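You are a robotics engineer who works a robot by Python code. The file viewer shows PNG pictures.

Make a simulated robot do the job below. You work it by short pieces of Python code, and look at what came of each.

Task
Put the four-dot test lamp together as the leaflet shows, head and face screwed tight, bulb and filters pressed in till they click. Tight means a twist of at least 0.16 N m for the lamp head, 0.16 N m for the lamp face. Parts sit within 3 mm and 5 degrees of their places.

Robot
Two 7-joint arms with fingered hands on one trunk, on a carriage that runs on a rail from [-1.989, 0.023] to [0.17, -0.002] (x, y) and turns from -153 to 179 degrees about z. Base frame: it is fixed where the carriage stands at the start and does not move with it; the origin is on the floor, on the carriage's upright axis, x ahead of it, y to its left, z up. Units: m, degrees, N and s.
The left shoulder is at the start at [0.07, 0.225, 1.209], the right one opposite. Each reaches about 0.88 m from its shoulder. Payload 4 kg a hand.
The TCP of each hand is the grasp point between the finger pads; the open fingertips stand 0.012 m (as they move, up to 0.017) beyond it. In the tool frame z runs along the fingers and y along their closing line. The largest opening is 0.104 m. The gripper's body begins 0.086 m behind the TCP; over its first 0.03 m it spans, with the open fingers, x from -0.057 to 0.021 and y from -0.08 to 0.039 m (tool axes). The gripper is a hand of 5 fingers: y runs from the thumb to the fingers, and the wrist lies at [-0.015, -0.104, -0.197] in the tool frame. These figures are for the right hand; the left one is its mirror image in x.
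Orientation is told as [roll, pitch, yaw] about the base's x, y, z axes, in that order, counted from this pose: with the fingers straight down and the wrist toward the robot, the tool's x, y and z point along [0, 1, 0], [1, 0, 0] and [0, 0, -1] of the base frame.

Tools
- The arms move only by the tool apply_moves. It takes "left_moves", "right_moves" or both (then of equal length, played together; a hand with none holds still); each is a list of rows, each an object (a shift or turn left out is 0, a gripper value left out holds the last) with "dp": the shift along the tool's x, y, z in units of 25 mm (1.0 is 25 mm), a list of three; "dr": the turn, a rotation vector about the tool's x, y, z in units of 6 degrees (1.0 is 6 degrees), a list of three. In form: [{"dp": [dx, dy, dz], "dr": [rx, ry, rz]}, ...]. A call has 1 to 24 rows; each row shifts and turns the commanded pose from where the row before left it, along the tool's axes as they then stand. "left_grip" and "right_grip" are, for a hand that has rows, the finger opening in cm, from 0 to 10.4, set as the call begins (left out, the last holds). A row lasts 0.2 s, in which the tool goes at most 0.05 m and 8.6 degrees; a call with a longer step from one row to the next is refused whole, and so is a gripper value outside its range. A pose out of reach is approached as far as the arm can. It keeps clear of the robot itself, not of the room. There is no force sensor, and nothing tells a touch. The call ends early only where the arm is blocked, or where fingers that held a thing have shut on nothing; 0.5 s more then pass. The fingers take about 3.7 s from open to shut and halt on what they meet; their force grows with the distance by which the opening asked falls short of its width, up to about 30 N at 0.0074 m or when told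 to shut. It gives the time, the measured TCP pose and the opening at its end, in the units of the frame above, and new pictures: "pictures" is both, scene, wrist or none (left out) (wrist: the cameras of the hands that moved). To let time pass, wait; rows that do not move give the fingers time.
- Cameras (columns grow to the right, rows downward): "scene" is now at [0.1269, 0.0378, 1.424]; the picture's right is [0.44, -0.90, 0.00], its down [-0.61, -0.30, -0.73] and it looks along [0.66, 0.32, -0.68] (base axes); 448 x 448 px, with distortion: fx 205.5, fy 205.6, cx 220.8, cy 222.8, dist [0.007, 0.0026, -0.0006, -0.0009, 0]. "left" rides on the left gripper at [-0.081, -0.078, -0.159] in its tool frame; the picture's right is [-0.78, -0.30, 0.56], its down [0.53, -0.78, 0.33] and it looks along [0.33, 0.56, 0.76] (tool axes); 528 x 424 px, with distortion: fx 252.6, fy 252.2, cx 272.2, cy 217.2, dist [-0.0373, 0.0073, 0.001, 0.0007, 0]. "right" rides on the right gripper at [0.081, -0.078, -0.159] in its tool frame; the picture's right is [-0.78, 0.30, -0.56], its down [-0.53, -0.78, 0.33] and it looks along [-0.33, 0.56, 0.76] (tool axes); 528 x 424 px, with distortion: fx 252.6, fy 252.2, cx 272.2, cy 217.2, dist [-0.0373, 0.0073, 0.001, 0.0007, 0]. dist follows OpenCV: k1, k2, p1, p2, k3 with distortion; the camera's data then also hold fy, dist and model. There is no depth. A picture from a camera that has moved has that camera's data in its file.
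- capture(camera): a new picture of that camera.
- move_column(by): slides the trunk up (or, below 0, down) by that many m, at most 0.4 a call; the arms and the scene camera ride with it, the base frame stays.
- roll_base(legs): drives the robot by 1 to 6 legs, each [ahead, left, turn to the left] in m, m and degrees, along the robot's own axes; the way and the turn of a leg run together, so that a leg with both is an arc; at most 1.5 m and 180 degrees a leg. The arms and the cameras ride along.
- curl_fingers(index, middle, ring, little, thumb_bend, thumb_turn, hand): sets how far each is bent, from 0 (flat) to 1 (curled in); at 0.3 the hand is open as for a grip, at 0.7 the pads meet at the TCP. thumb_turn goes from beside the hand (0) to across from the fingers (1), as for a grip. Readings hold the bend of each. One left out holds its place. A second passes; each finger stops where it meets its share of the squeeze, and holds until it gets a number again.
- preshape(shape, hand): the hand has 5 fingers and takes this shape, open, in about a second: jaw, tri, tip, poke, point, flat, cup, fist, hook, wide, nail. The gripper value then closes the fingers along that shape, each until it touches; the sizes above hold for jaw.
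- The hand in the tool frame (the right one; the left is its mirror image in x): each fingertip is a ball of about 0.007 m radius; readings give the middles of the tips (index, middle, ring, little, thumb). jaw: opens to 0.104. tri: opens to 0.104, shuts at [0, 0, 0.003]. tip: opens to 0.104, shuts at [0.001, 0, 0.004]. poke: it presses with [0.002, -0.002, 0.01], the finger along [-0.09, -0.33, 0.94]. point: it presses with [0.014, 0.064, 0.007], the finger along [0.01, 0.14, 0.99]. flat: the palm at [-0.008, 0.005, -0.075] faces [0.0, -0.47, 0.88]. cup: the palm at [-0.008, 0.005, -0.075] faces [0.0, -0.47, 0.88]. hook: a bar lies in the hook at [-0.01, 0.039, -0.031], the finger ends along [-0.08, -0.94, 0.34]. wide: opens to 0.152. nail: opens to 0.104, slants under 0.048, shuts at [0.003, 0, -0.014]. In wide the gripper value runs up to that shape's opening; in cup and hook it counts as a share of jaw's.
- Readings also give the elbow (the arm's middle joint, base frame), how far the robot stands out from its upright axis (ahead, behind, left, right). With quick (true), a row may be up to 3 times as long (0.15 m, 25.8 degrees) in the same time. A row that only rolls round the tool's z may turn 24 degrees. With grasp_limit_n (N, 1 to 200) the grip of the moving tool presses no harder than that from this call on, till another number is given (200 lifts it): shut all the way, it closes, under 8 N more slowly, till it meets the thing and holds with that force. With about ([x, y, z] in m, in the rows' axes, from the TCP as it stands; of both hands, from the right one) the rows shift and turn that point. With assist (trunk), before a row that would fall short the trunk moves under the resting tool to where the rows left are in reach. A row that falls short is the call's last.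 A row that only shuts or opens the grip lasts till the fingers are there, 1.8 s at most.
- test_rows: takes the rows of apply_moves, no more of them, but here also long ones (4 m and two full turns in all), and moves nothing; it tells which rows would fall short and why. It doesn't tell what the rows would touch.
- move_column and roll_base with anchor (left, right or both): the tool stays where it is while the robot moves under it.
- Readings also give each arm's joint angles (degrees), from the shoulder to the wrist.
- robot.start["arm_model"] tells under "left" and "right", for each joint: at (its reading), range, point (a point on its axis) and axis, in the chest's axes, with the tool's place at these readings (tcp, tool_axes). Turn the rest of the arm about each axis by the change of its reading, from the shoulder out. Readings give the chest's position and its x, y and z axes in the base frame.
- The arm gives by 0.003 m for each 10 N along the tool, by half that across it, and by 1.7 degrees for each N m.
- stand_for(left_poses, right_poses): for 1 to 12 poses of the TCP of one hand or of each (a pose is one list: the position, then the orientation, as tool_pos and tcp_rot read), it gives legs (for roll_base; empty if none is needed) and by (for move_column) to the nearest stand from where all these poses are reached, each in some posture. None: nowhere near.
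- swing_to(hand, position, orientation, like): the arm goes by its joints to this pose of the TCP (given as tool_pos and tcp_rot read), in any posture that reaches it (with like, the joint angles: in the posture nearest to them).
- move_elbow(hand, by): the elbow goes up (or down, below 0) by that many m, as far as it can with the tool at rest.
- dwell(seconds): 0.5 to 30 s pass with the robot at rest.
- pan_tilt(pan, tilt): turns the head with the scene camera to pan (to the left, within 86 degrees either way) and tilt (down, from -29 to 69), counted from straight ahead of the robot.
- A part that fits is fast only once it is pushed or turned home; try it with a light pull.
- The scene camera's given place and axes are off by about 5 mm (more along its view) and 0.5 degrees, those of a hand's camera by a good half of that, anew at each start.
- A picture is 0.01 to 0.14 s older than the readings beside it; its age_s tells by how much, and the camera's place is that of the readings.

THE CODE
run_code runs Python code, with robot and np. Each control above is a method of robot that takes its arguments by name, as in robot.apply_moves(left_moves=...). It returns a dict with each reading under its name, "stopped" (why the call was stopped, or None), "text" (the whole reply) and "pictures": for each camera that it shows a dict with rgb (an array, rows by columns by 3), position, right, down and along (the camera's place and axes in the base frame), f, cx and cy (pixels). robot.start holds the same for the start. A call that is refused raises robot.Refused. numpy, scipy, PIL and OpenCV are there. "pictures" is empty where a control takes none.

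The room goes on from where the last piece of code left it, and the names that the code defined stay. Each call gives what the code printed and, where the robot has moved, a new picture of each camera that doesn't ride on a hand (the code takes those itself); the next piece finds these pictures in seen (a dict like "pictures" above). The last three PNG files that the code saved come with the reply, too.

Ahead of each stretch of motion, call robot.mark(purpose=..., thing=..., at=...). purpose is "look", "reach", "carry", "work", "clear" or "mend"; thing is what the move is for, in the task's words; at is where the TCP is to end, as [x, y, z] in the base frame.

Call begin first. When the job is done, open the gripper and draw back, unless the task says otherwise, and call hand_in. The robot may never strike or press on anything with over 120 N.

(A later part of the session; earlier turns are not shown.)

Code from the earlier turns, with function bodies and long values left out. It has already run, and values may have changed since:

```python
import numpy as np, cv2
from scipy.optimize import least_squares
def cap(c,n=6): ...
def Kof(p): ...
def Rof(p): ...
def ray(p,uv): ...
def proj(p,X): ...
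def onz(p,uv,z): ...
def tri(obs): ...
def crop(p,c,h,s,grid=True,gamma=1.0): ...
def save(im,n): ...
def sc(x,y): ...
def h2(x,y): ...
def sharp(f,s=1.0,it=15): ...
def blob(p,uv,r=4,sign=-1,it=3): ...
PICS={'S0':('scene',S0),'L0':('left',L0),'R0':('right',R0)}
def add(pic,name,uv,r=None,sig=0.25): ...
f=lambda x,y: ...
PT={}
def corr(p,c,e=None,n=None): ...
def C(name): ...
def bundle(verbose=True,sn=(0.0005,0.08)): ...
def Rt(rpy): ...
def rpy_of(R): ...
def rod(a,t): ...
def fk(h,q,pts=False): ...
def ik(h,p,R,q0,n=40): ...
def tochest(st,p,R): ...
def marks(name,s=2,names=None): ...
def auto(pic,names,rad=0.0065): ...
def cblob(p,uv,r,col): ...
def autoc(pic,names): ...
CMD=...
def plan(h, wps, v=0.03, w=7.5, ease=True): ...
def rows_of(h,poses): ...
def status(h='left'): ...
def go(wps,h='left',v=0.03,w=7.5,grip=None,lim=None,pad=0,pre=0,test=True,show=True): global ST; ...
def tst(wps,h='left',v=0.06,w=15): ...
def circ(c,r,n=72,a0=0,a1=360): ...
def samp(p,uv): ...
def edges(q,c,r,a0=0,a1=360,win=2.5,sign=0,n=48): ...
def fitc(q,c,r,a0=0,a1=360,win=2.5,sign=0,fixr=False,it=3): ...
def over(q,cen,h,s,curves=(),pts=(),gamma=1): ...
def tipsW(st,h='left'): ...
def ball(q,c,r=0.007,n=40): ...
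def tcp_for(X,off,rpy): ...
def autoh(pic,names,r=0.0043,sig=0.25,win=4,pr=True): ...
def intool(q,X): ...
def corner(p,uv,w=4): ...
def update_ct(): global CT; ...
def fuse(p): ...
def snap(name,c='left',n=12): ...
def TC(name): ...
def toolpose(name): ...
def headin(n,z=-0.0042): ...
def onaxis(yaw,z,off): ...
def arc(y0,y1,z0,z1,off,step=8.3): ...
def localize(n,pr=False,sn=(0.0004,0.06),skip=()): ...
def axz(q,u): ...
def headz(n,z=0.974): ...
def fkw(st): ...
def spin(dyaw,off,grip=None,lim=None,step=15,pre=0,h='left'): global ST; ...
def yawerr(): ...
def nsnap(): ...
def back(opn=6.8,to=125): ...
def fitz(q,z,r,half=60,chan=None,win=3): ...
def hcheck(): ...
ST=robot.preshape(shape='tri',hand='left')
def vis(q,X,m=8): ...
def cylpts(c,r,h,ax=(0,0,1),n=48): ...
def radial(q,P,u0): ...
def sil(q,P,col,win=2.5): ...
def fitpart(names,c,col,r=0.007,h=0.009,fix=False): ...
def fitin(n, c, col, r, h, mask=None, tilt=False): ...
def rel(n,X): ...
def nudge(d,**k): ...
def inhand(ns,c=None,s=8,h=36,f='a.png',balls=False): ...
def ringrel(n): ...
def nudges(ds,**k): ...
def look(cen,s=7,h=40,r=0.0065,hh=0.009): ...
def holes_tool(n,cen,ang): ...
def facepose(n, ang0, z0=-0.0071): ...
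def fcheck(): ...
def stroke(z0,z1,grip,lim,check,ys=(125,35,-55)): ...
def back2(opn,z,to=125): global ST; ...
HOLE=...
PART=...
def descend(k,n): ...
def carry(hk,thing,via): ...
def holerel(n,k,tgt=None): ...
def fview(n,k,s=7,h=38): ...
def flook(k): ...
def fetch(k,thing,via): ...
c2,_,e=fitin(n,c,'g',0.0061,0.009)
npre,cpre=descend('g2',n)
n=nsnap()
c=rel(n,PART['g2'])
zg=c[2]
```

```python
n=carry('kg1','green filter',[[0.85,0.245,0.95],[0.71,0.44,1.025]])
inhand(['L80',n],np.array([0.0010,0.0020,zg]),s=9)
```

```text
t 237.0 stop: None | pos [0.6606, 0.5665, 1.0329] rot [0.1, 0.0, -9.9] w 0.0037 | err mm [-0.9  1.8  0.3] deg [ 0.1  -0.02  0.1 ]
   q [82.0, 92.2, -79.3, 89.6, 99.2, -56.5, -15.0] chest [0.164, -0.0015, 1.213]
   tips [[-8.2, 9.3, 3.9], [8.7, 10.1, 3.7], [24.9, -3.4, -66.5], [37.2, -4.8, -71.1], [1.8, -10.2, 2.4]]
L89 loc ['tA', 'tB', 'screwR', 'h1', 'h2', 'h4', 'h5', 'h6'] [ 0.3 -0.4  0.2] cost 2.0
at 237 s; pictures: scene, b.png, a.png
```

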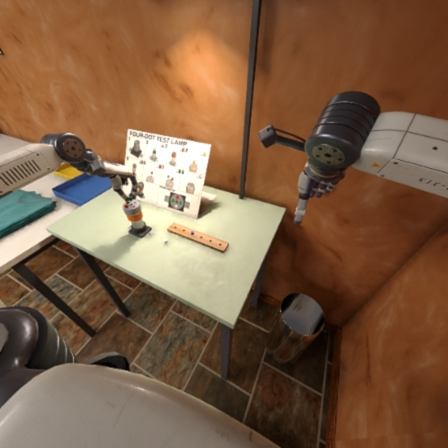

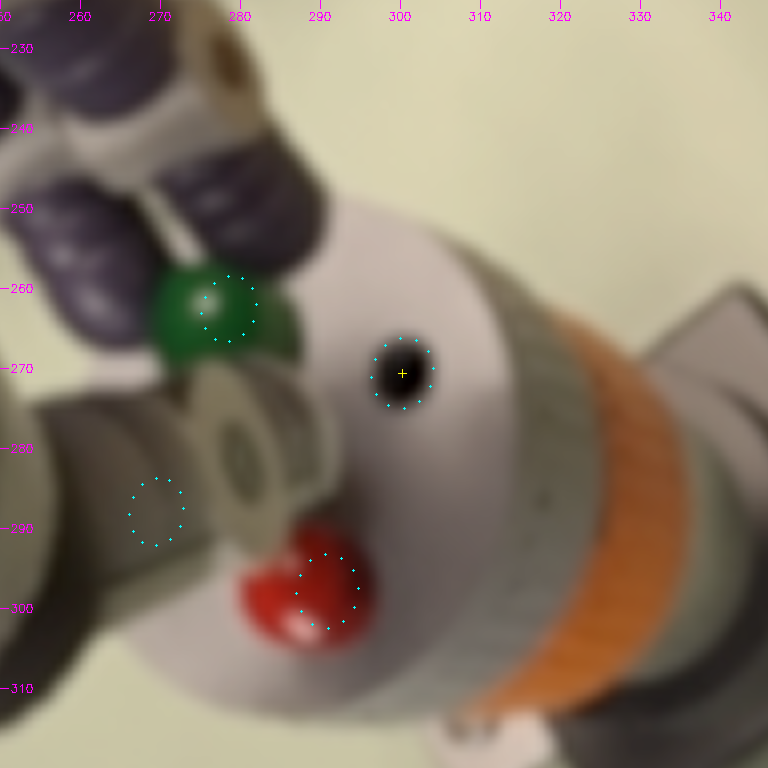

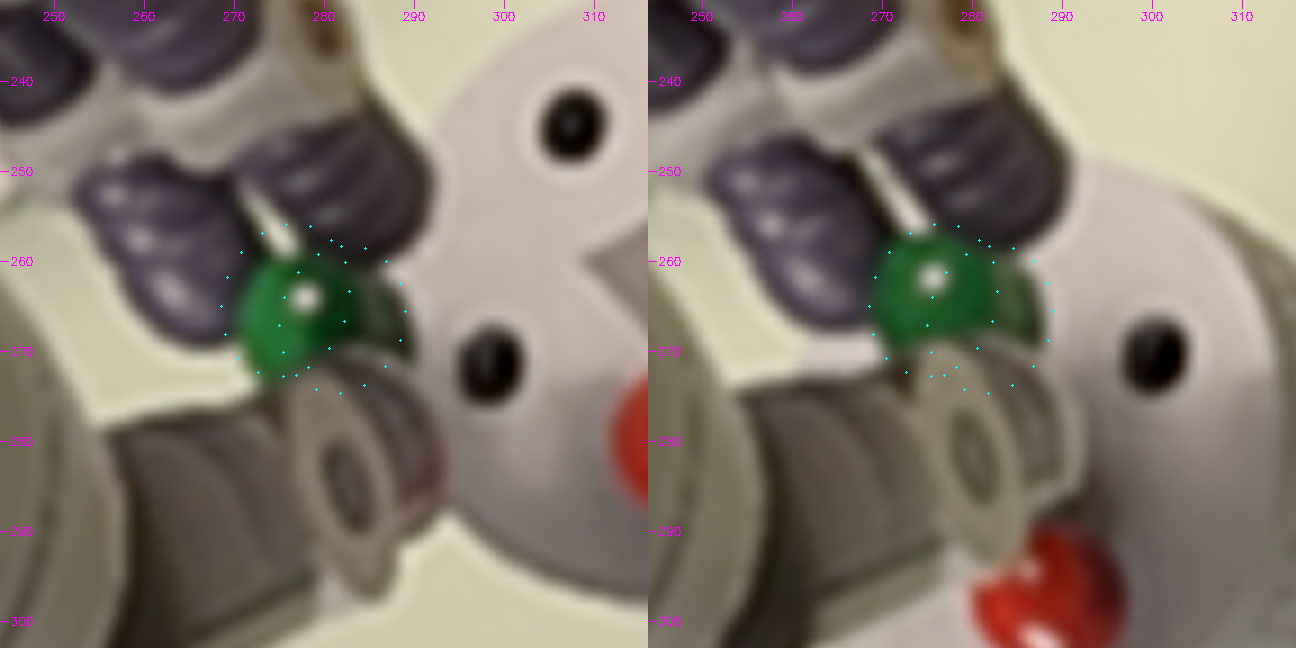

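```python
c=holerel(n,'kg1')
FCN=np.mean([PT[k] for k in HOLE],0)
def rimrel(n,tgt,a0=175,a1=235):
    t=TC(n);c0=rel(n,FCN);c,r,e=fitc(t,c0,0.0295,a0=a0,a1=a1,fixr=True);print('   rim shift',((c-c0)*1000).round(1),round(e,2))
rimrel(n,'kg1',140,300)
BO=np.array([0.0018,0.0019,zg+0.0138])
nudge(c-BO,v=0.007)
n0=n;n=nsnap();localize(n);c=rel(n,PT['kg1']);print(c);rimrel(n,'kg1',160,300)
inhand([n0,n],np.array([0.0016,0.0020,zg]),s=9)
q=C(n);save(over(q,(285,275),42,8,[circ(PT['kg1'],0.00385,12),circ(FCN,0.0295),cylpts(PT['kr']+[0,0,0.0046],0.0061,0.009,n=12)],gamma=0.7),'b.png')
```

```text
kg1 pred [-0.2  3.2 40.9] seen [-0.3  3.3 40.9] 3.6 0.01
   rim shift [-0.2  0.2  0. ] 0.08
t 238.0 stop: None | pos [0.6618, 0.5633, 1.0131] rot [0.1, 0.0, -9.9] w 0.0037 | err mm [-0.7  0.9  0.6] deg [ 0.1  -0.02  0.1 ]
   q [80.0, 92.1, -80.8, 90.2, 99.1, -52.9, -14.8] chest [0.1641, -0.0016, 1.213]
   tips [[-8.2, 9.3, 3.9], [8.7, 10.1, 3.7], [24.9, -3.4, -66.5], [37.2, -4.8, -71.1], [1.3, -10.6, 3.5]]
L90 loc ['tA', 'tB', 'screwR', 'h1', 'h2', 'h4', 'h5', 'h6'] [ 0.2 -0.1 -0.3] cost 1.0
[0.0029 0.0011 0.0208]
   rim shift [0.2 0.3 0. ] 0.07
at 238 s; pictures: scene, a.png, b.png
```

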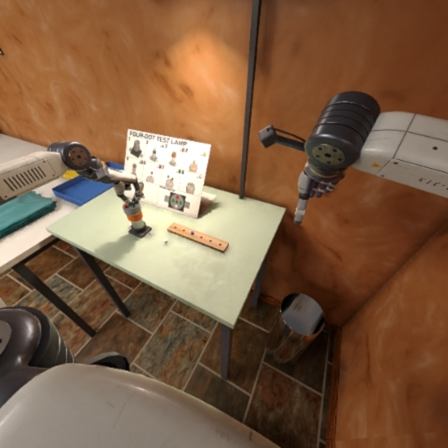

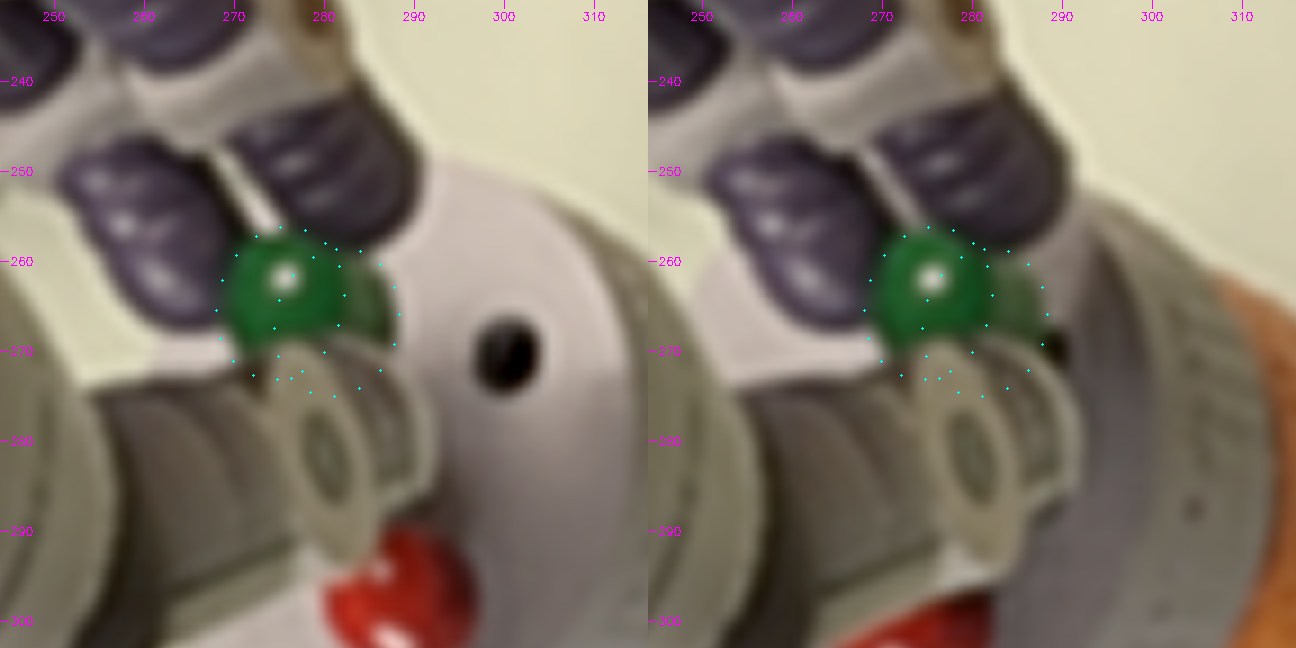

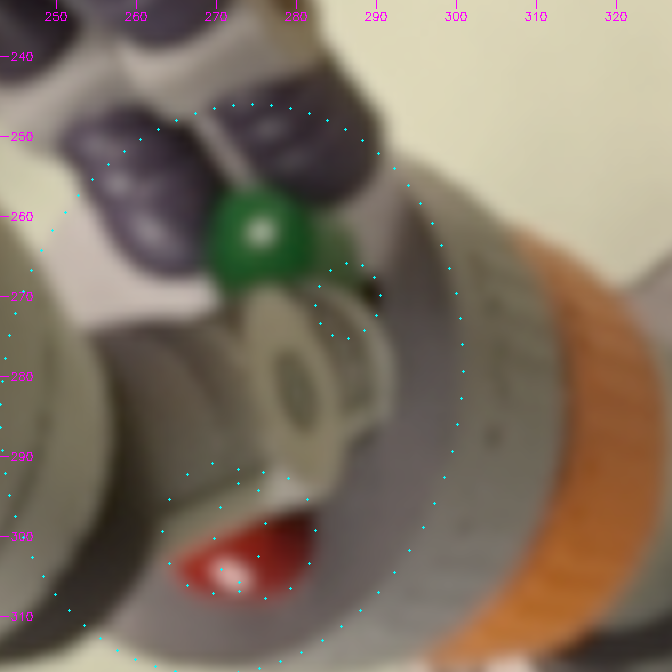

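```python
d=c+[0.0001,0.0002,0]-BO;d[:2]*=0.85
nudges([[d[0],d[1],0.001],[d[0],d[1],0.0065]],v=0.002)
n0=n;n=nsnap();localize(n);c=rel(n,PT['kg1']);print(c);rimrel(n,'kg1',170,300)
inhand([n0,n],np.array([0.0016,0.0020,zg]),s=9)
```

```text
t 238.9 stop: None | pos [0.6619, 0.5631, 1.007] rot [0.2, -0.1, -9.8] w 0.0033 | err mm [-0.3 -0.4  1. ] deg [ 0.18 -0.13  0.2 ]
   q [79.4, 92.0, -81.2, 89.8, 99.4, -51.9, -15.3] chest [0.1637, -0.0017, 1.213]
   tips [[-8.2, 9.3, 3.9], [8.7, 10.1, 3.7], [24.9, -3.4, -66.5], [37.2, -4.8, -71.1], [0.9, -10.2, 3.3]]
L91 loc ['tA', 'tB', 'screwR', 'h1', 'h2', 'h4', 'h5', 'h6'] [-0.1  0.3  0.2] cost 1.2
[0.0021 0.0009 0.015 ]
   rim shift [-0.2  0.5  0. ] 0.08
at 239 s; pictures: scene, a.png
```

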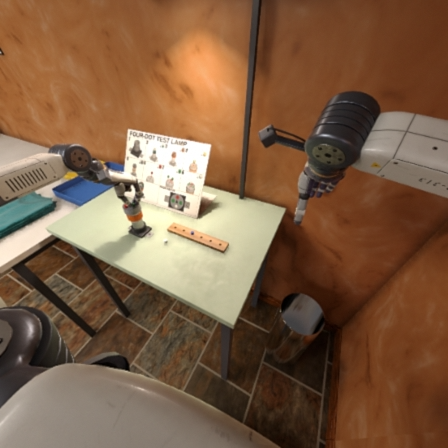

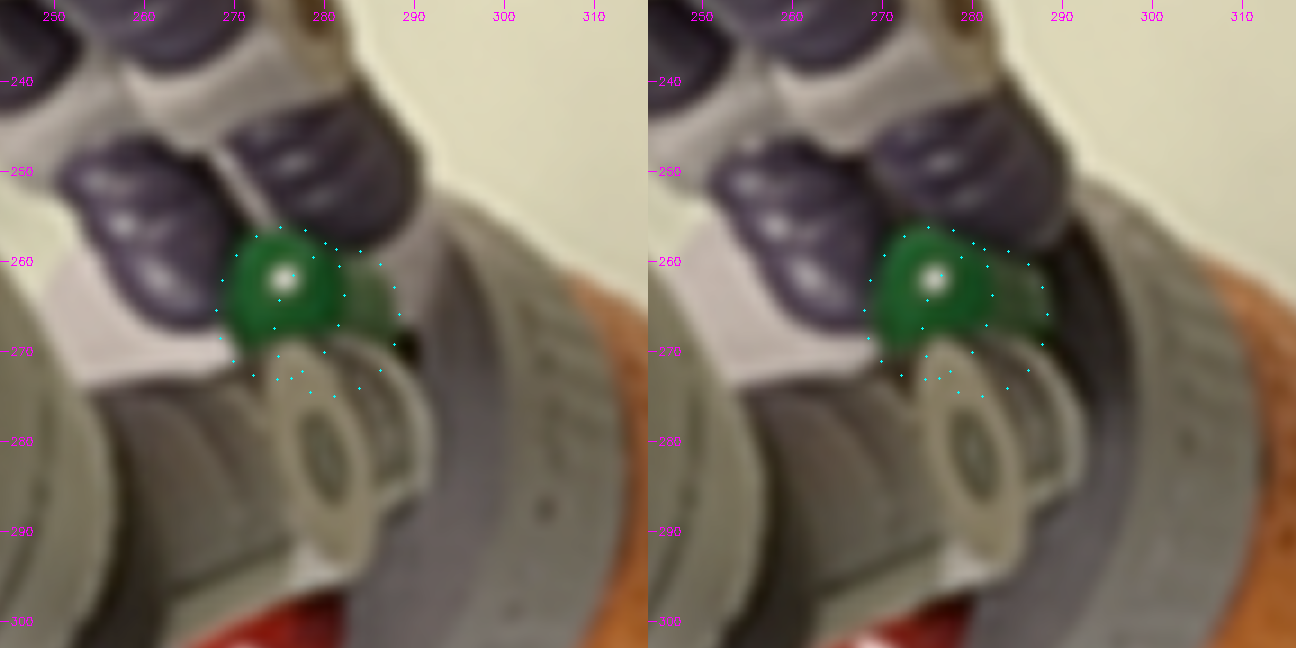

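```python
robot.mark(purpose='work',thing='green filter',at=(CMD['left'][0]-[0,0,0.003]).tolist())
nudge([0,-0.0003,0.0088],v=0.0015,lim=9)
n0=n;n1=flook('kg1')
save(np.hstack([fview(k,'kg1',8,34) for k in (n0,n1)]),'a.png')
```

```text
t 240.2 stop: None | pos [0.6609, 0.5642, 1.0042] rot [0.2, -0.4, -9.8] w 0.005 | err mm [-1.   0.7  7. ] deg [ 0.13 -0.43  0.2 ]
   q [78.8, 92.0, -81.5, 89.6, 99.7, -51.0, -15.7] chest [0.1635, -0.0026, 1.2125]
   tips [[-8.2, 9.3, 3.9], [8.7, 10.1, 3.7], [24.9, -3.4, -66.5], [37.2, -4.8, -71.1], [1.7, -8.7, 2.3]]
L92 loc ['tA', 'tB', 'screwR', 'h1', 'h2', 'h4', 'h5', 'h6'] [ 0.2 -0.1 -0. ] cost 0.8
   hole in tool [ 1.3  2.4 10.8] lag mm 6.2
at 240 s; pictures: scene, a.png
```

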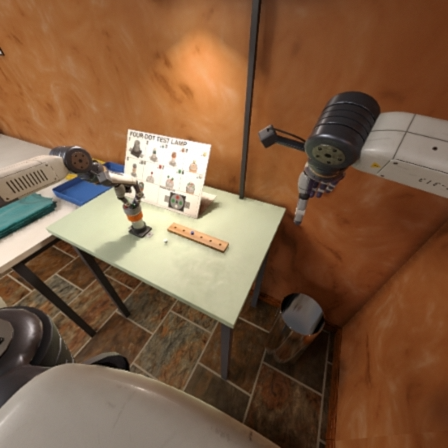

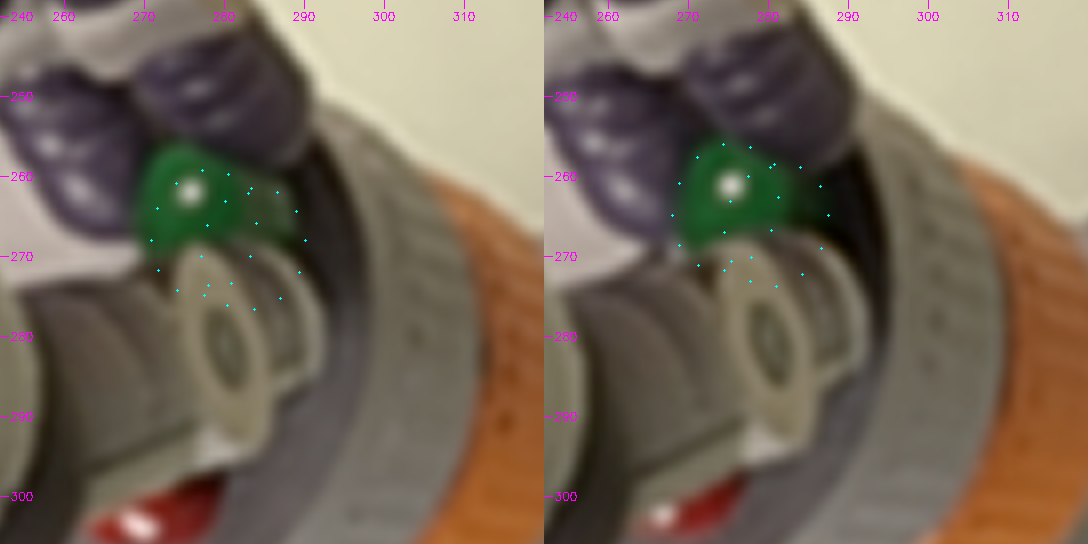

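```python
lag=toolpose(n1)[0][2]-CMD['left'][0][2]-0.0006
nudges([[0,0,-lag],[0,0,-lag-0.004]],v=0.0015,lim=2,pre=1)
n2=flook('kg1')
save(np.hstack([fview(k,'kg1',8,34) for k in (n1,n2)]),'a.png')
```

```text
t 242.1 stop: None | pos [0.66, 0.5643, 1.0054] rot [0.1, -0.1, -9.9] w 0.0053 | err mm [-1.9  0.8 -1.4] deg [ 0.08 -0.12  0.1 ]
   q [78.9, 92.2, -81.0, 90.0, 99.5, -51.7, -15.4] chest [0.1653, -0.0013, 1.2137]
   tips [[-8.8, 10.8, 4.0], [9.4, 11.2, 4.1], [25.1, -5.9, -60.0], [35.7, -7.1, -66.5], [1.4, -10.2, 2.8]]
L93 loc ['tA', 'tB', 'screwR', 'h1', 'h2', 'h4', 'h5', 'h6'] [ 0.4 -0.2  0. ] cost 1.8
   hole in tool [ 1.3  2.4 13.3] lag mm -0.9
at 242 s; pictures: scene, a.png
```

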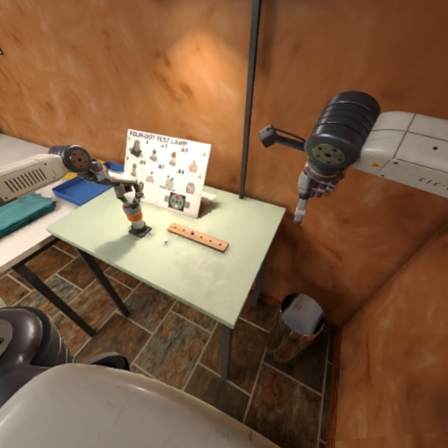

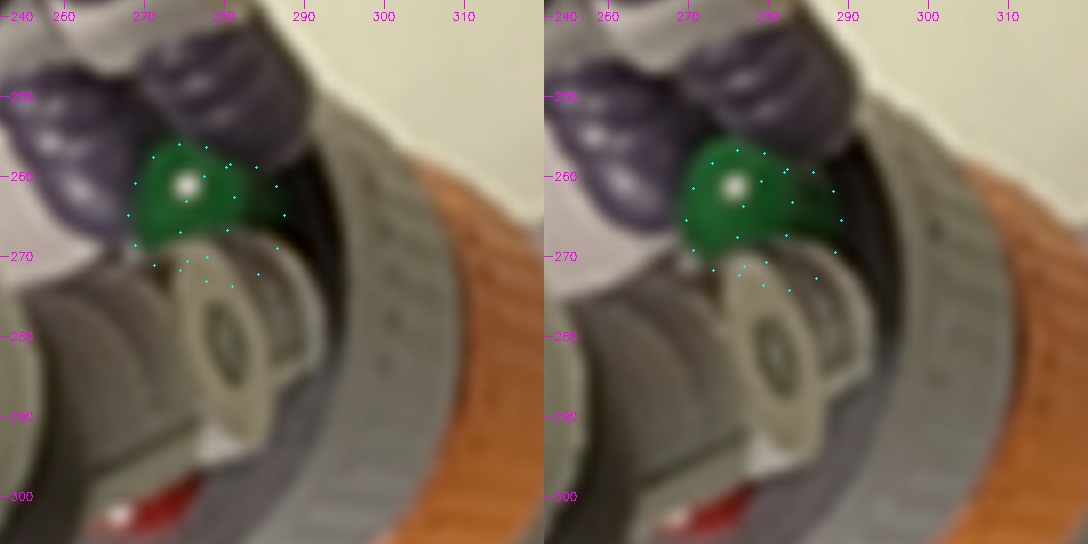

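```python
nudge([0,0,-0.002],v=0.001)
n3=flook('kg1')
save(np.hstack([fview(k,'kg1',8,34) for k in (n2,n3)]),'a.png')
```

```text
t 242.8 stop: None | pos [0.6617, 0.5631, 1.0081] rot [0.2, -0.1, -9.9] w 0.0053 | err mm [-0.2 -0.4 -0.7] deg [ 0.18 -0.13  0.1 ]
   q [79.0, 92.1, -80.8, 90.0, 99.4, -52.0, -15.3] chest [0.1652, -0.0014, 1.2137]
   tips [[-8.8, 10.8, 4.0], [9.4, 11.2, 4.1], [25.1, -5.9, -60.0], [35.7, -7.1, -66.5], [0.2, -10.2, 3.0]]
L94 loc ['tA', 'tB', 'screwR', 'h1', 'h2', 'h4', 'h5', 'h6'] [-0.2  0.3 -0.4] cost 2.0
   hole in tool [ 1.9  1.7 15.3] lag mm -0.9
at 243 s; pictures: scene, a.png
```

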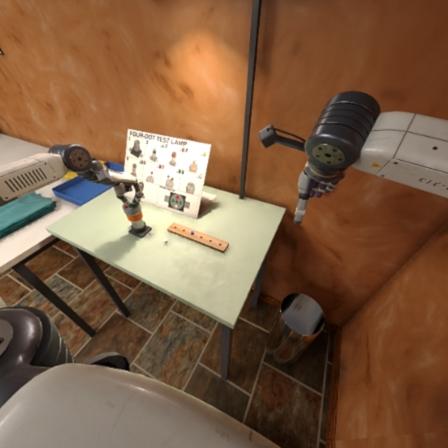

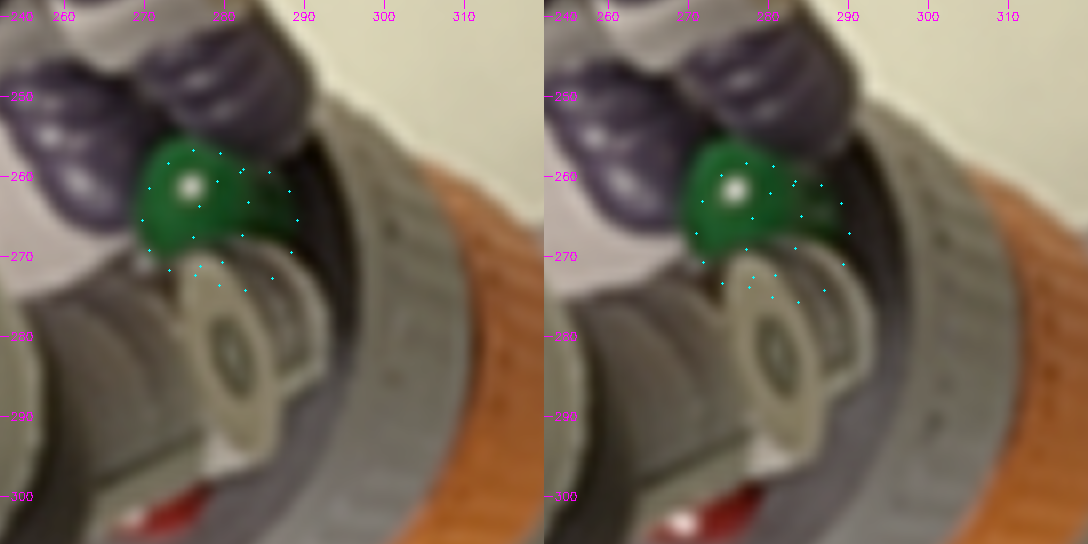

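```python
robot.mark(purpose='mend',thing='green filter',at=(CMD['left'][0]-[0,0,0.005]).tolist())
nudge([0,0,-0.0075],v=0.0025,lim=6,pre=1)
n0=n3;n=nsnap();localize(n);c=rel(n,PT['kg1']);print(c);rimrel(n,'kg1',160,300)
inhand(['L90',n],np.array([0.0016,0.0020,zg]),s=9)
```

```text
t 244.1 stop: None | pos [0.6621, 0.5629, 1.0152] rot [0.2, -0.1, -9.9] w 0.0059 | err mm [ 0.2 -0.6 -1.1] deg [ 0.18 -0.13  0.1 ]
   q [79.5, 92.3, -80.0, 90.2, 99.2, -53.3, -14.9] chest [0.1651, -0.0015, 1.2137]
   tips [[-8.8, 10.8, 4.0], [8.2, 10.9, 4.4], [25.2, -5.3, -64.8], [36.3, -5.0, -69.9], [0.2, -10.2, 3.0]]
L95 loc ['tA', 'tB', 'screwR', 'h1', 'h2', 'h4', 'h5', 'h6'] [-0.5  0.1 -0.2] cost 2.3
[0.0026 0.0018 0.0231]
   rim shift [-0.2  0.7  0. ] 0.09
at 244 s; pictures: scene, a.png
```

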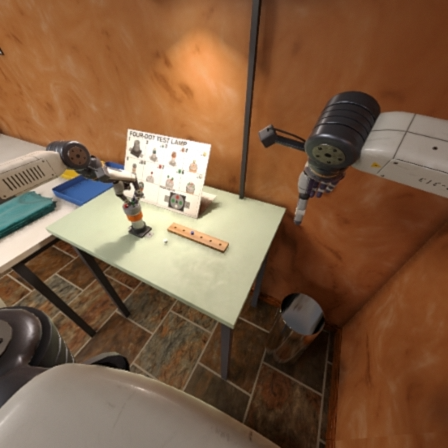

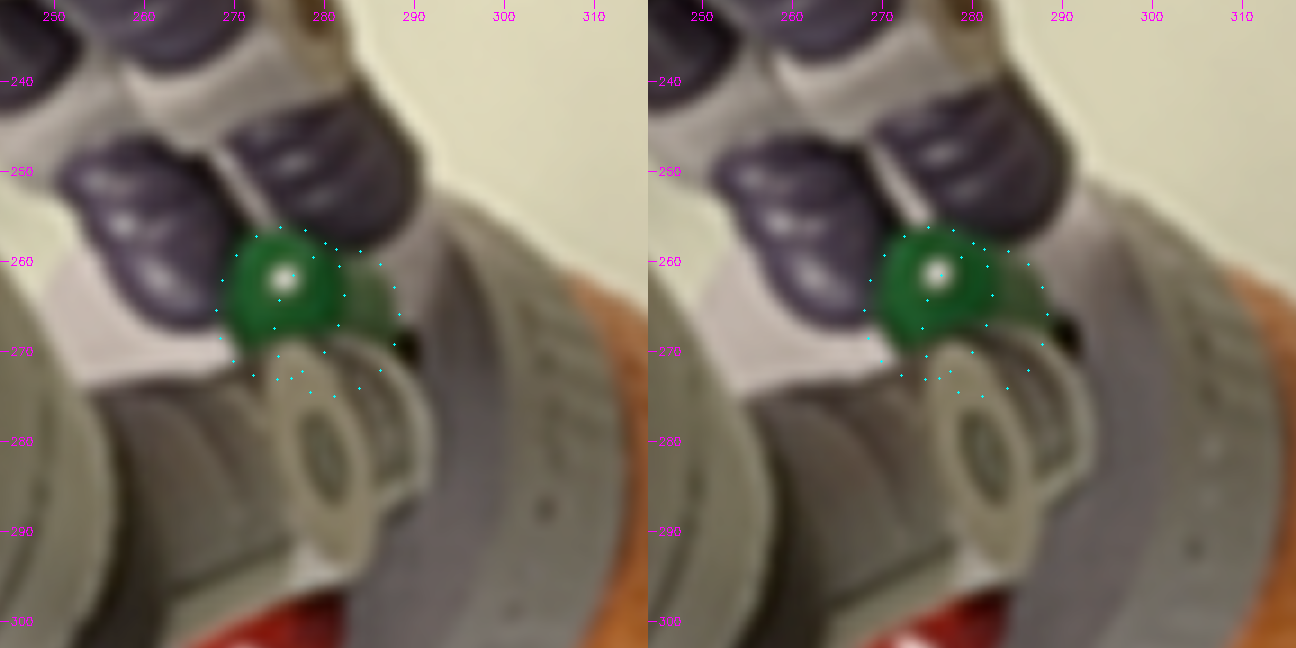

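```python
nudges([[0.0008,-0.0002,0.002],[0.0008,-0.0002,0.0118]],v=0.002)
n=flook('kg1')
save(fview(n,'kg1',8,34),'a.png')
```

```text
t 246.0 stop: None | pos [0.6624, 0.5636, 1.0063] rot [0.2, -0.4, -9.9] w 0.0046 | err mm [ 0.6 -0.7  1.8] deg [ 0.13 -0.43  0.1 ]
   q [78.5, 92.2, -80.6, 89.9, 99.6, -51.4, -15.5] chest [0.1648, -0.0025, 1.2135]
   tips [[-8.7, 9.1, 4.1], [8.2, 10.9, 4.4], [25.4, -4.3, -65.5], [36.3, -5.0, -69.9], [1.4, -9.7, 2.4]]
L96 loc ['tA', 'tB', 'screwR', 'h1', 'h2', 'h4', 'h5', 'h6'] [-0.1  0.5 -0.2] cost 1.7
   hole in tool [ 1.4  1.8 14.1] lag mm 2.2
at 246 s; pictures: scene, a.png
```

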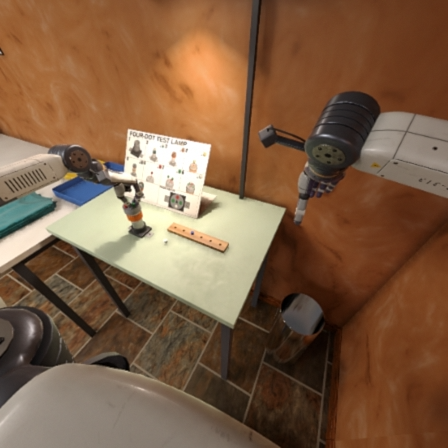

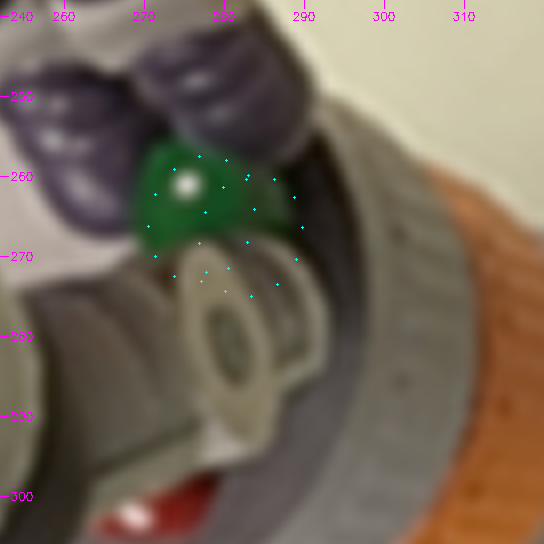

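```python
c=rel(n,PT['kg1'])
nudges([[0,0,-0.0028],[0.0003,0,-0.0145],[c[0]/2,0.008,-0.017],[c[0],c[1]+0.0135,-0.016]],v=[0.001,0.006,0.009,0.009],grip=1.3,lim=200)
n=flook('kg1');save(fview(n,'kg1'),'a.png')
```

```text
t 248.6 stop: None | pos [0.6775, 0.5632, 1.0194] rot [0.1, -0.1, -10.0] w 0.0109 | err mm [ 0.3  0.2 -1.1] deg [ 0.08 -0.12  0.  ]
   q [79.3, 89.5, -78.6, 87.3, 98.7, -54.5, -14.9] chest [0.1651, -0.0021, 1.2135]
   tips [[-8.7, 13.1, 3.9], [8.1, 12.3, 4.0], [25.4, -6.3, -56.7], [37.2, -8.3, -62.5], [0.3, -14.4, 2.4]]
L97 loc ['tA', 'tB', 'screwR', 'h1', 'h2', 'h4', 'h5'] [-0.  -0.  -0.1] cost 0.7
   hole in tool [ -0.3 -13.5  26.7] lag mm -1.2
at 249 s; pictures: scene, a.png
```

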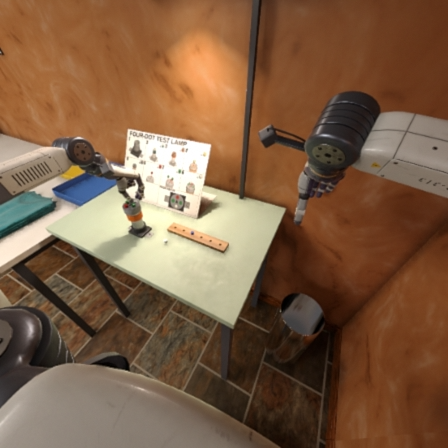

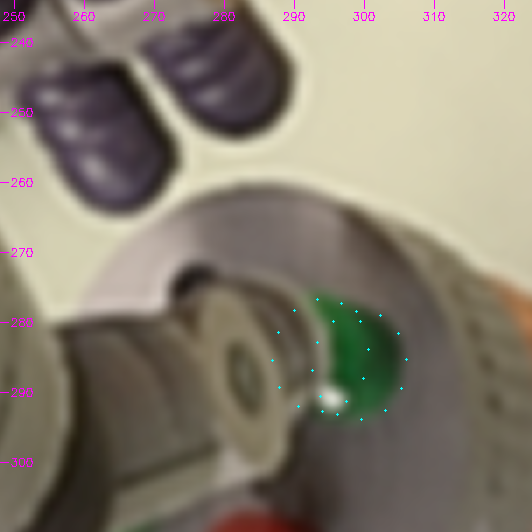

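```python
robot.mark(purpose='work',thing='green filter',at=(CMD['left'][0]-[0,0,0.006]).tolist())
nudge([-0.0003,0,0.0132],v=0.002)
n1=flook('kg1')
save(np.hstack([fview(n,'kg1',7,34),fview(n1,'kg1',7,34),fview('L73','kr',7,34)]),'a.png')
```

```text
t 250.2 stop: None | pos [0.6761, 0.5631, 1.0116] rot [0.2, -0.2, -9.9] w 0.015 | err mm [-1.   0.3  4.3] deg [ 0.16 -0.23  0.1 ]
   q [78.3, 89.5, -79.1, 87.2, 98.9, -53.0, -15.3] chest [0.1636, -0.0023, 1.2128]
   tips [[-8.7, 13.1, 3.9], [8.1, 12.3, 4.0], [25.0, -6.0, -55.6], [37.2, -8.3, -62.5], [-0.4, -14.5, 2.1]]
L98 loc ['tA', 'tB', 'screwR', 'h1', 'h2', 'h4', 'h5'] [ 0.2 -0.   0.2] cost 0.9
   hole in tool [ -0.4 -12.6  18.9] lag mm 4.2
at 250 s; pictures: scene, a.png
```

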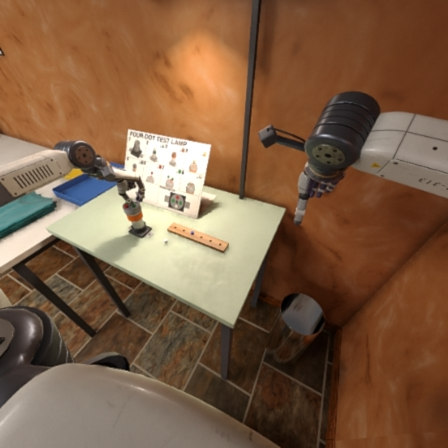

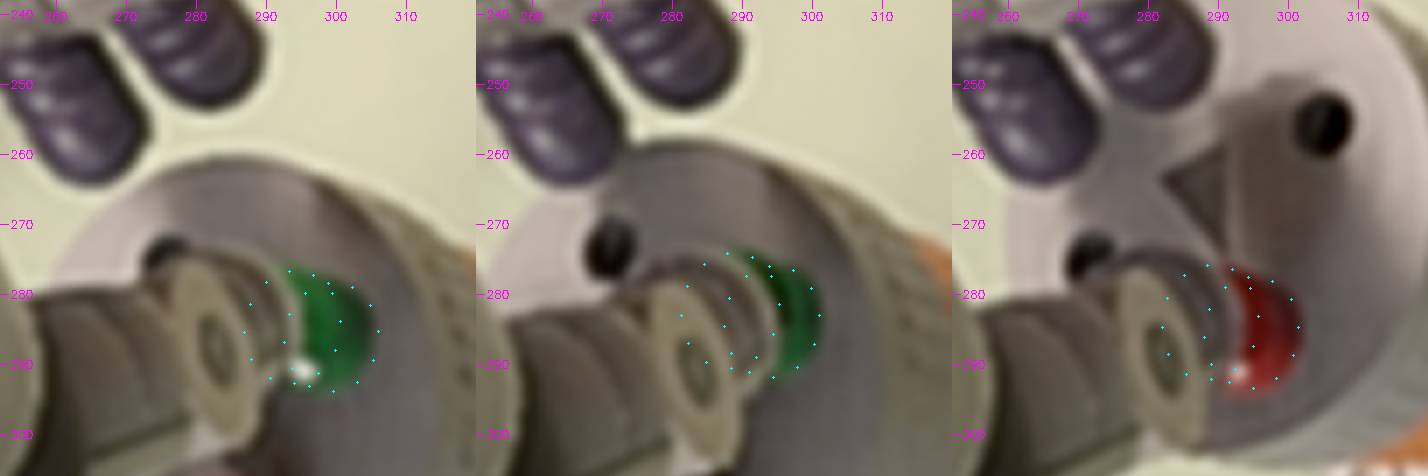

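```python
def seatz(n,base,col,z0=0.0046,mask=None,r=0.006,h=0.009):
    q=C(n);x=np.array([z0,0.]);v=base[:2]-q['position'][:2];sd=np.r_[-v[1],v[0],0]/np.linalg.norm(v)
    mk=lambda x:cylpts(base+[0,0,x[0]]+sd*x[1],r,h);w=np.ones(36) if mask is None else mask
    for it in range(3):
        u0,rr,g=sil(q,mk(x),col,2.5)
        s=least_squares(lambda x:(radial(q,mk(x),u0)-rr)*w,x,x_scale=1e-3,loss='cauchy',f_scale=0.6);x=s.x
    return (x*1000).round(1),round(np.median(np.abs(s.fun)),2)
for k in ['L80','L81','L82','L85']: print('red on face',k,seatz(k,PT['kr'],'r'),seatz(k,PT['kr'],'w'))
for k in ['L65','L66']: print('red on table',k,seatz(k,np.array([0.5738,0.4516,0.8604]),'r',0.0108))
h3=(PT['h2']+PT['h4'])/2
for k in ['L2','L3','L4','L5','L7']: print('blue in rack',k,seatz(k,h3,'w'))
```

```text
red on face L80 (array([3.9, 0.5]), np.float64(0.35)) (array([3.6, 0. ]), np.float64(0.1))
red on face L81 (array([5. , 0.2]), np.float64(0.34)) (array([ 4.8, -0.4]), np.float64(0.25))
red on face L82 (array([4.5, 0.2]), np.float64(0.47)) (array([ 4.5, -0.6]), np.float64(0.4))
red on face L85 (array([ 4.7, -0.3]), np.float64(0.44)) (array([ 4.6, -0.9]), np.float64(0.39))
red on table L65 (array([10.6,  0.1]), np.float64(0.2))
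red on table L66 (array([10.6, -0.1]), np.float64(0.24))
blue in rack L2 (array([ 4.9, -0.1]), np.float64(0.41))
blue in rack L3 (array([5.8, 0.1]), np.float64(0.54))
blue in rack L4 (array([ 5.8, -0.2]), np.float64(0.42))
blue in rack L5 (array([6. , 0.2]), np.float64(0.5))
blue in rack L7 (array([3.9, 0.1]), np.float64(0.1))
at 250 s; pictures: none, as the robot has not moved
```

```python
c=rel(n,PT['kg1'])   # unloaded pose before the press
dx=c[0]+0.0003-0.0008;dy=c[1]-0.0003
nudges([[0,0,-0.010],[dx/2,dy/2,-0.011],[dx,dy,-0.009],[dx,dy,-0.0132+c[2]-0.0117]],v=[0.006,0.008,0.008,0.004])
n2=flook('kg1')
go([],pad=1,grip=0,lim=2)
n3=flook('kg1')
nudge([0,0,-0.0045],v=0.0015)
n4=flook('kg1')
save(np.hstack([fview(k,'kg1',6,34) for k in (n2,n3,n4)]),'a.png')
```

```text
t 252.1 stop: None | pos [0.6631, 0.5649, 1.0043] rot [0.1, -0.1, -10.0] w 0.0105 | err mm [-0.3  0.5 -1.2] deg [ 0.08 -0.12  0.  ]
   q [77.0, 91.9, -79.4, 89.5, 99.7, -51.5, -15.7] chest [0.1638, -0.0023, 1.212]
   tips [[-8.7, 13.1, 3.9], [8.1, 12.3, 4.0], [25.0, -6.0, -55.6], [37.2, -8.3, -62.5], [0.7, -13.6, 2.4]]
L99 loc ['tA', 'tB', 'screwR', 'h1', 'h2', 'h4', 'h5'] [-0.1 -0.1 -0.1] cost 0.5
   hole in tool [ 0.6  0.7 12.2] lag mm -0.7
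t 253.2 stop: None | pos [0.6627, 0.565, 1.0046] rot [0.1, -0.1, -10.0] w 0.001 | err mm [-0.7  0.6 -0.9] deg [ 0.08 -0.12  0.  ]
   q [77.1, 91.9, -79.4, 89.5, 99.7, -51.6, -15.7] chest [0.1636, -0.0023, 1.212]
   tips [[-10.1, 8.6, 4.4], [8.1, 9.5, 5.6], [24.9, -7.1, -58.5], [37.4, -7.2, -63.9], [-0.3, -11.4, 4.1]]
L100 loc ['tA', 'tB', 'screwR', 'h1', 'h2', 'h4', 'h5'] [-0.1 -0.1 -0.1] cost 0.6
   hole in tool [ 0.6  1.1 12.5] lag mm -0.4
t 254.1 stop: None | pos [0.6631, 0.5661, 1.01] rot [0.2, -0.2, -10.0] w 0.0003 | err mm [-0.3  1.7 -0. ] deg [ 0.16 -0.23  0.  ]
   q [77.3, 91.9, -78.9, 89.5, 99.6, -52.3, -15.5] chest [0.1635, -0.0023, 1.212]
   tips [[-8.4, 7.9, 3.8], [8.9, 8.9, 5.0], [25.1, -5.8, -59.3], [36.3, -8.2, -64.3], [-0.3, -7.7, 3.7]]
L101 loc ['tA', 'tB', 'screwR', 'h1', 'h2', 'h4', 'h5'] [-0.2 -0.1 -0.1] cost 1.0
   hole in tool [ 0.4  0.7 17. ] lag mm -0.4
at 254 s; pictures: scene, a.png
```

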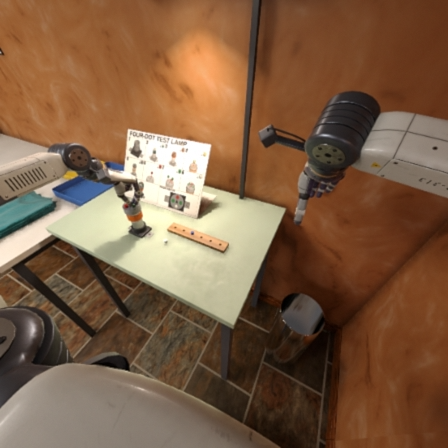

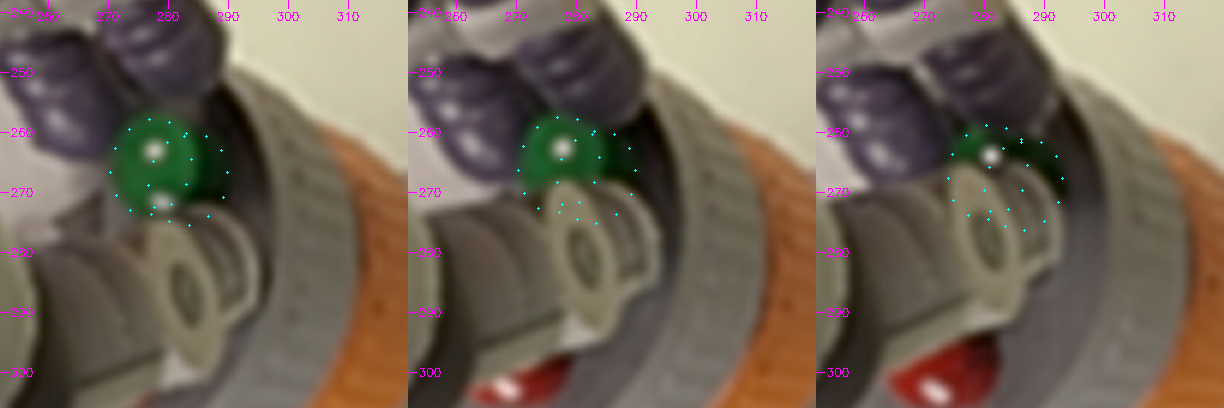

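```python
n=fetch('wh','white filter',[[0.662,0.48,1.005]])
c=rel(n,PART['wh']);c2,_,e=fitin(n,c,'w',0.0061,0.009);print(c,c2,e);save(marks(n),'b.png')
GO=np.array([0.0008,0.0008,0.0080])
if np.linalg.norm(c-c2)<0.0015 and e<0.5: npre,cpre=descend('wh',n)
```

```text
every row is in reach
left fingertips at the last pose, as now bent (base frame): [[0.668, 0.444, 0.898], [0.672, 0.461, 0.897], [0.659, 0.479, 0.961], [0.659, 0.49, 0.967], [0.653, 0.455, 0.899]]
t 256.8 stop: None | pos [0.6618, 0.4531, 0.902] rot [0.1, -0.1, -10.0] w 0.0298 | err mm [ 0.8  0.1 -1. ] deg [ 0.08 -0.12  0.  ]
   q [65.2, 87.5, -84.3, 105.0, 74.8, -35.4, 14.1] chest [0.1639, -0.0022, 1.212]
   tips [[-8.0, 21.5, 4.1], [9.1, 20.5, 4.5], [24.8, -7.1, -55.9], [37.0, -8.7, -61.6], [-0.2, -21.2, 3.1]]
L102 loc ['h2', 'h4', 'h5', 'h6'] [0.2 0.1 0.1] cost 0.3
[ 0.0002 -0.0001  0.0309] [ 0.0004 -0.0005  0.0309] 0.2841016944326109
seen [ 0.0004 -0.0005  0.0309] 0.2841016944326109
t 257.7 stop: None | pos [0.659, 0.4539, 0.8789] rot [0.1, -0.1, -10.0] w 0.021 | err mm [-0.7  1.  -1.2] deg [ 0.08 -0.12  0.  ]
   q [62.9, 86.5, -85.5, 103.8, 72.6, -32.2, 15.4] chest [0.1639, -0.0021, 1.212]
   tips [[-8.1, 17.9, 4.5], [8.6, 18.3, 3.5], [24.8, -7.1, -55.0], [35.7, -7.9, -62.2], [0.6, -17.7, 2.9]]
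L103 loc ['h2', 'h4', 'h5', 'h6'] [0.6 0.  0.3] cost 2.1
pred [0.0001 0.0018 0.0083] seen [-0.0002  0.002   0.0083] 0.24019783332687583
at 258 s; pictures: scene, b.png, a.png
```

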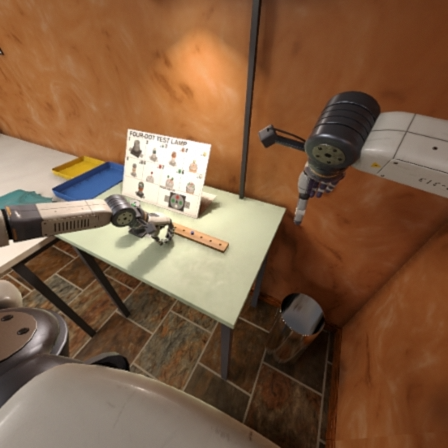

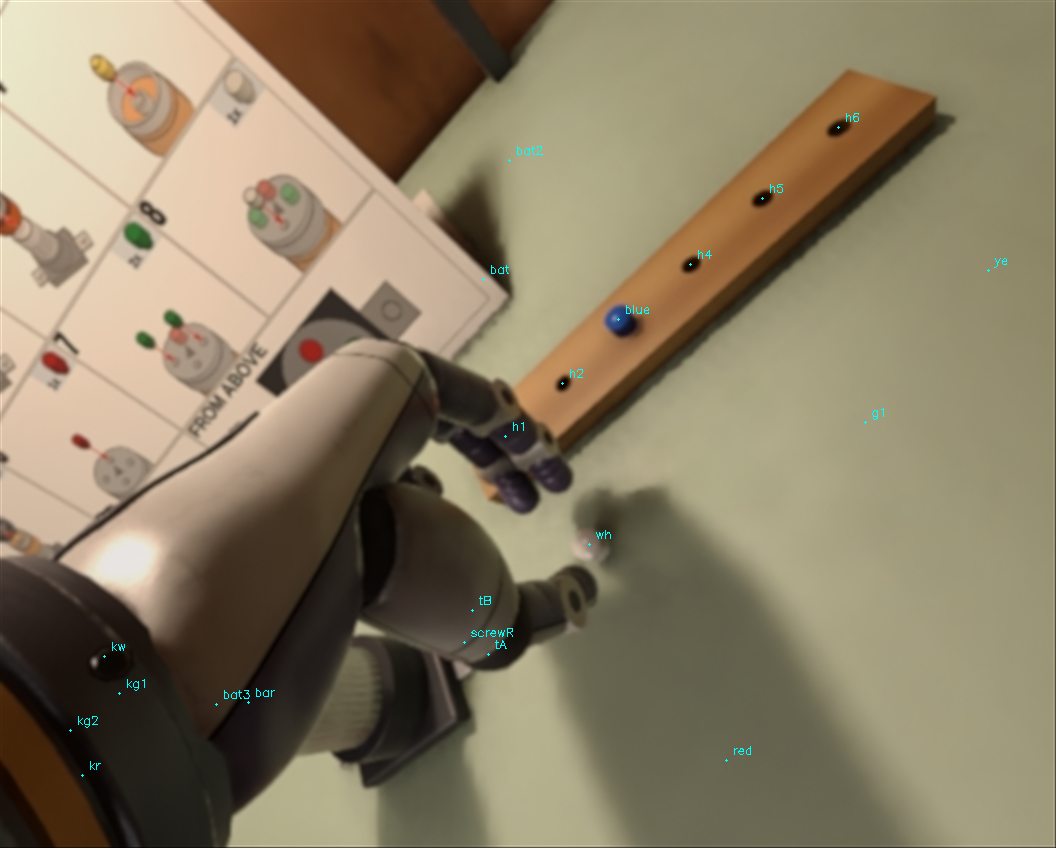

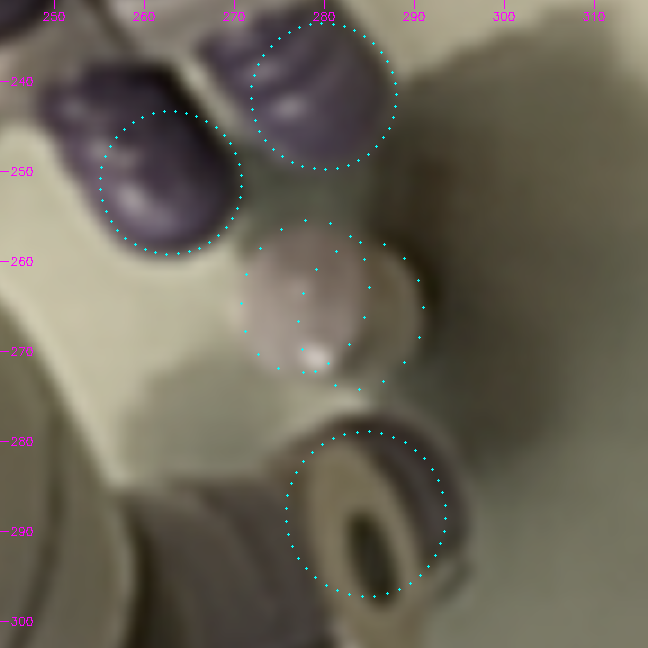

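```python
nudge([-0.0007,0.0007,0.0005],grip=0,lim=6,pad=5)
n=nsnap();localize(n);c=rel(n,PART['wh']);print(c);ngr=n;zg=c[2]
inhand([npre,n],np.array([0.0008,0.001,c[2]]),s=9)
```

```text
t 259.4 stop: None | pos [0.66, 0.4531, 0.8787] rot [0.1, -0.1, -10.0] w 0.0038 | err mm [-0.3  1.  -0.9] deg [ 0.08 -0.12  0.  ]
   q [62.9, 86.4, -85.5, 103.8, 72.4, -32.2, 15.7] chest [0.1638, -0.0022, 1.212]
   tips [[-9.0, 7.2, 4.5], [9.3, 9.8, 4.0], [25.0, -7.0, -60.3], [35.8, -7.9, -67.6], [-1.3, -10.0, 3.4]]
L104 loc ['h2', 'h4', 'h5', 'h6'] [-0.2  0.   0.1] cost 0.4
[0.001  0.0011 0.0081]
at 259 s; pictures: scene, a.png
```

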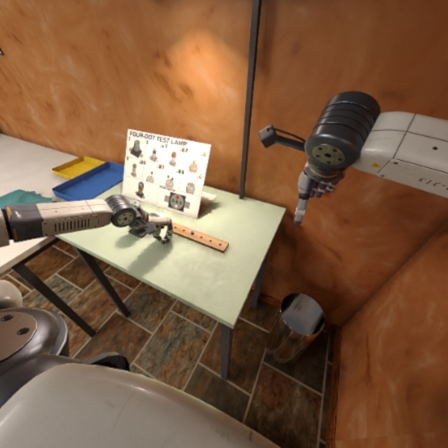

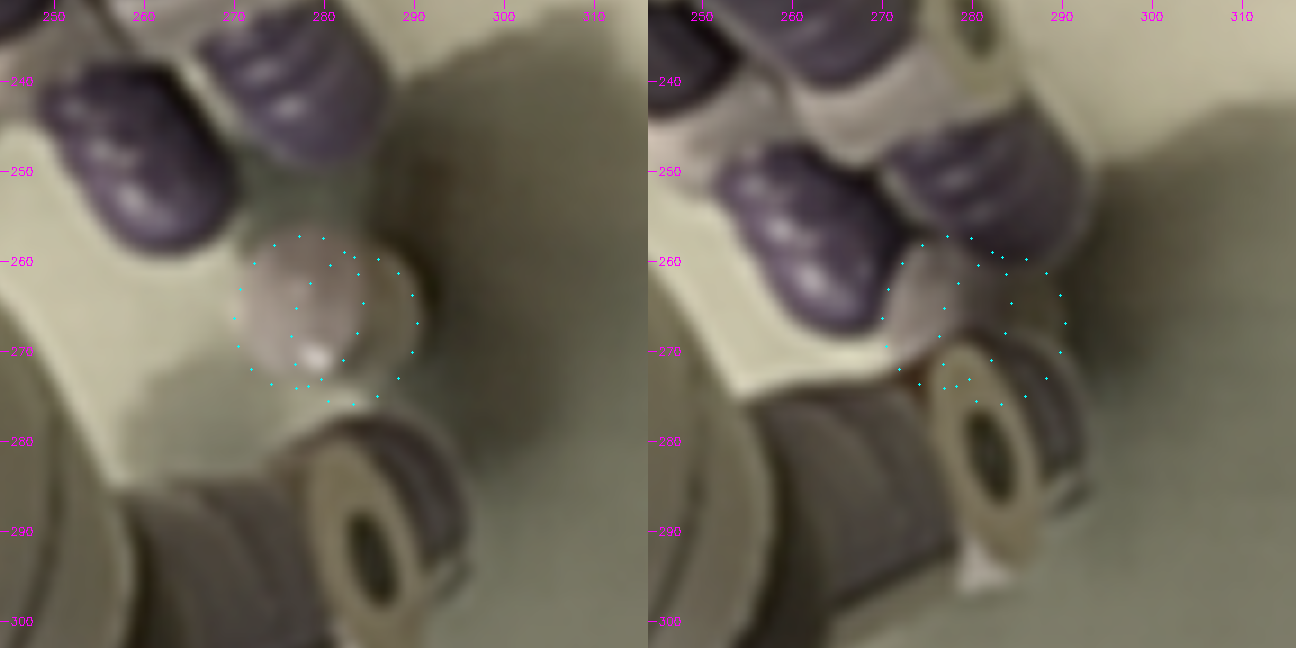

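```python
n=carry('kw','white filter',[[0.668,0.48,1.005]])
inhand([ngr,n],np.array([0.0008,0.001,zg]),s=9)
```

```text
t 262.3 stop: None | pos [0.6829, 0.5785, 1.0326] rot [0.1, -0.1, -10.0] w 0.0028 | err mm [ 1.1 -0.4 -0. ] deg [ 0.08 -0.12  0.  ]
   q [72.6, 88.2, -69.3, 83.0, 99.7, -57.6, -18.0] chest [0.164, -0.002, 1.212]
   tips [[-9.0, 7.2, 4.5], [9.3, 9.8, 4.0], [25.6, -3.5, -64.7], [36.6, -6.5, -71.3], [-1.3, -10.0, 3.4]]
L105 loc ['tA', 'tB', 'screwR', 'h1', 'h2', 'h4', 'h5'] [-0.4  0.1 -0.3] cost 2.0
at 262 s; pictures: scene, b.png, a.png
```

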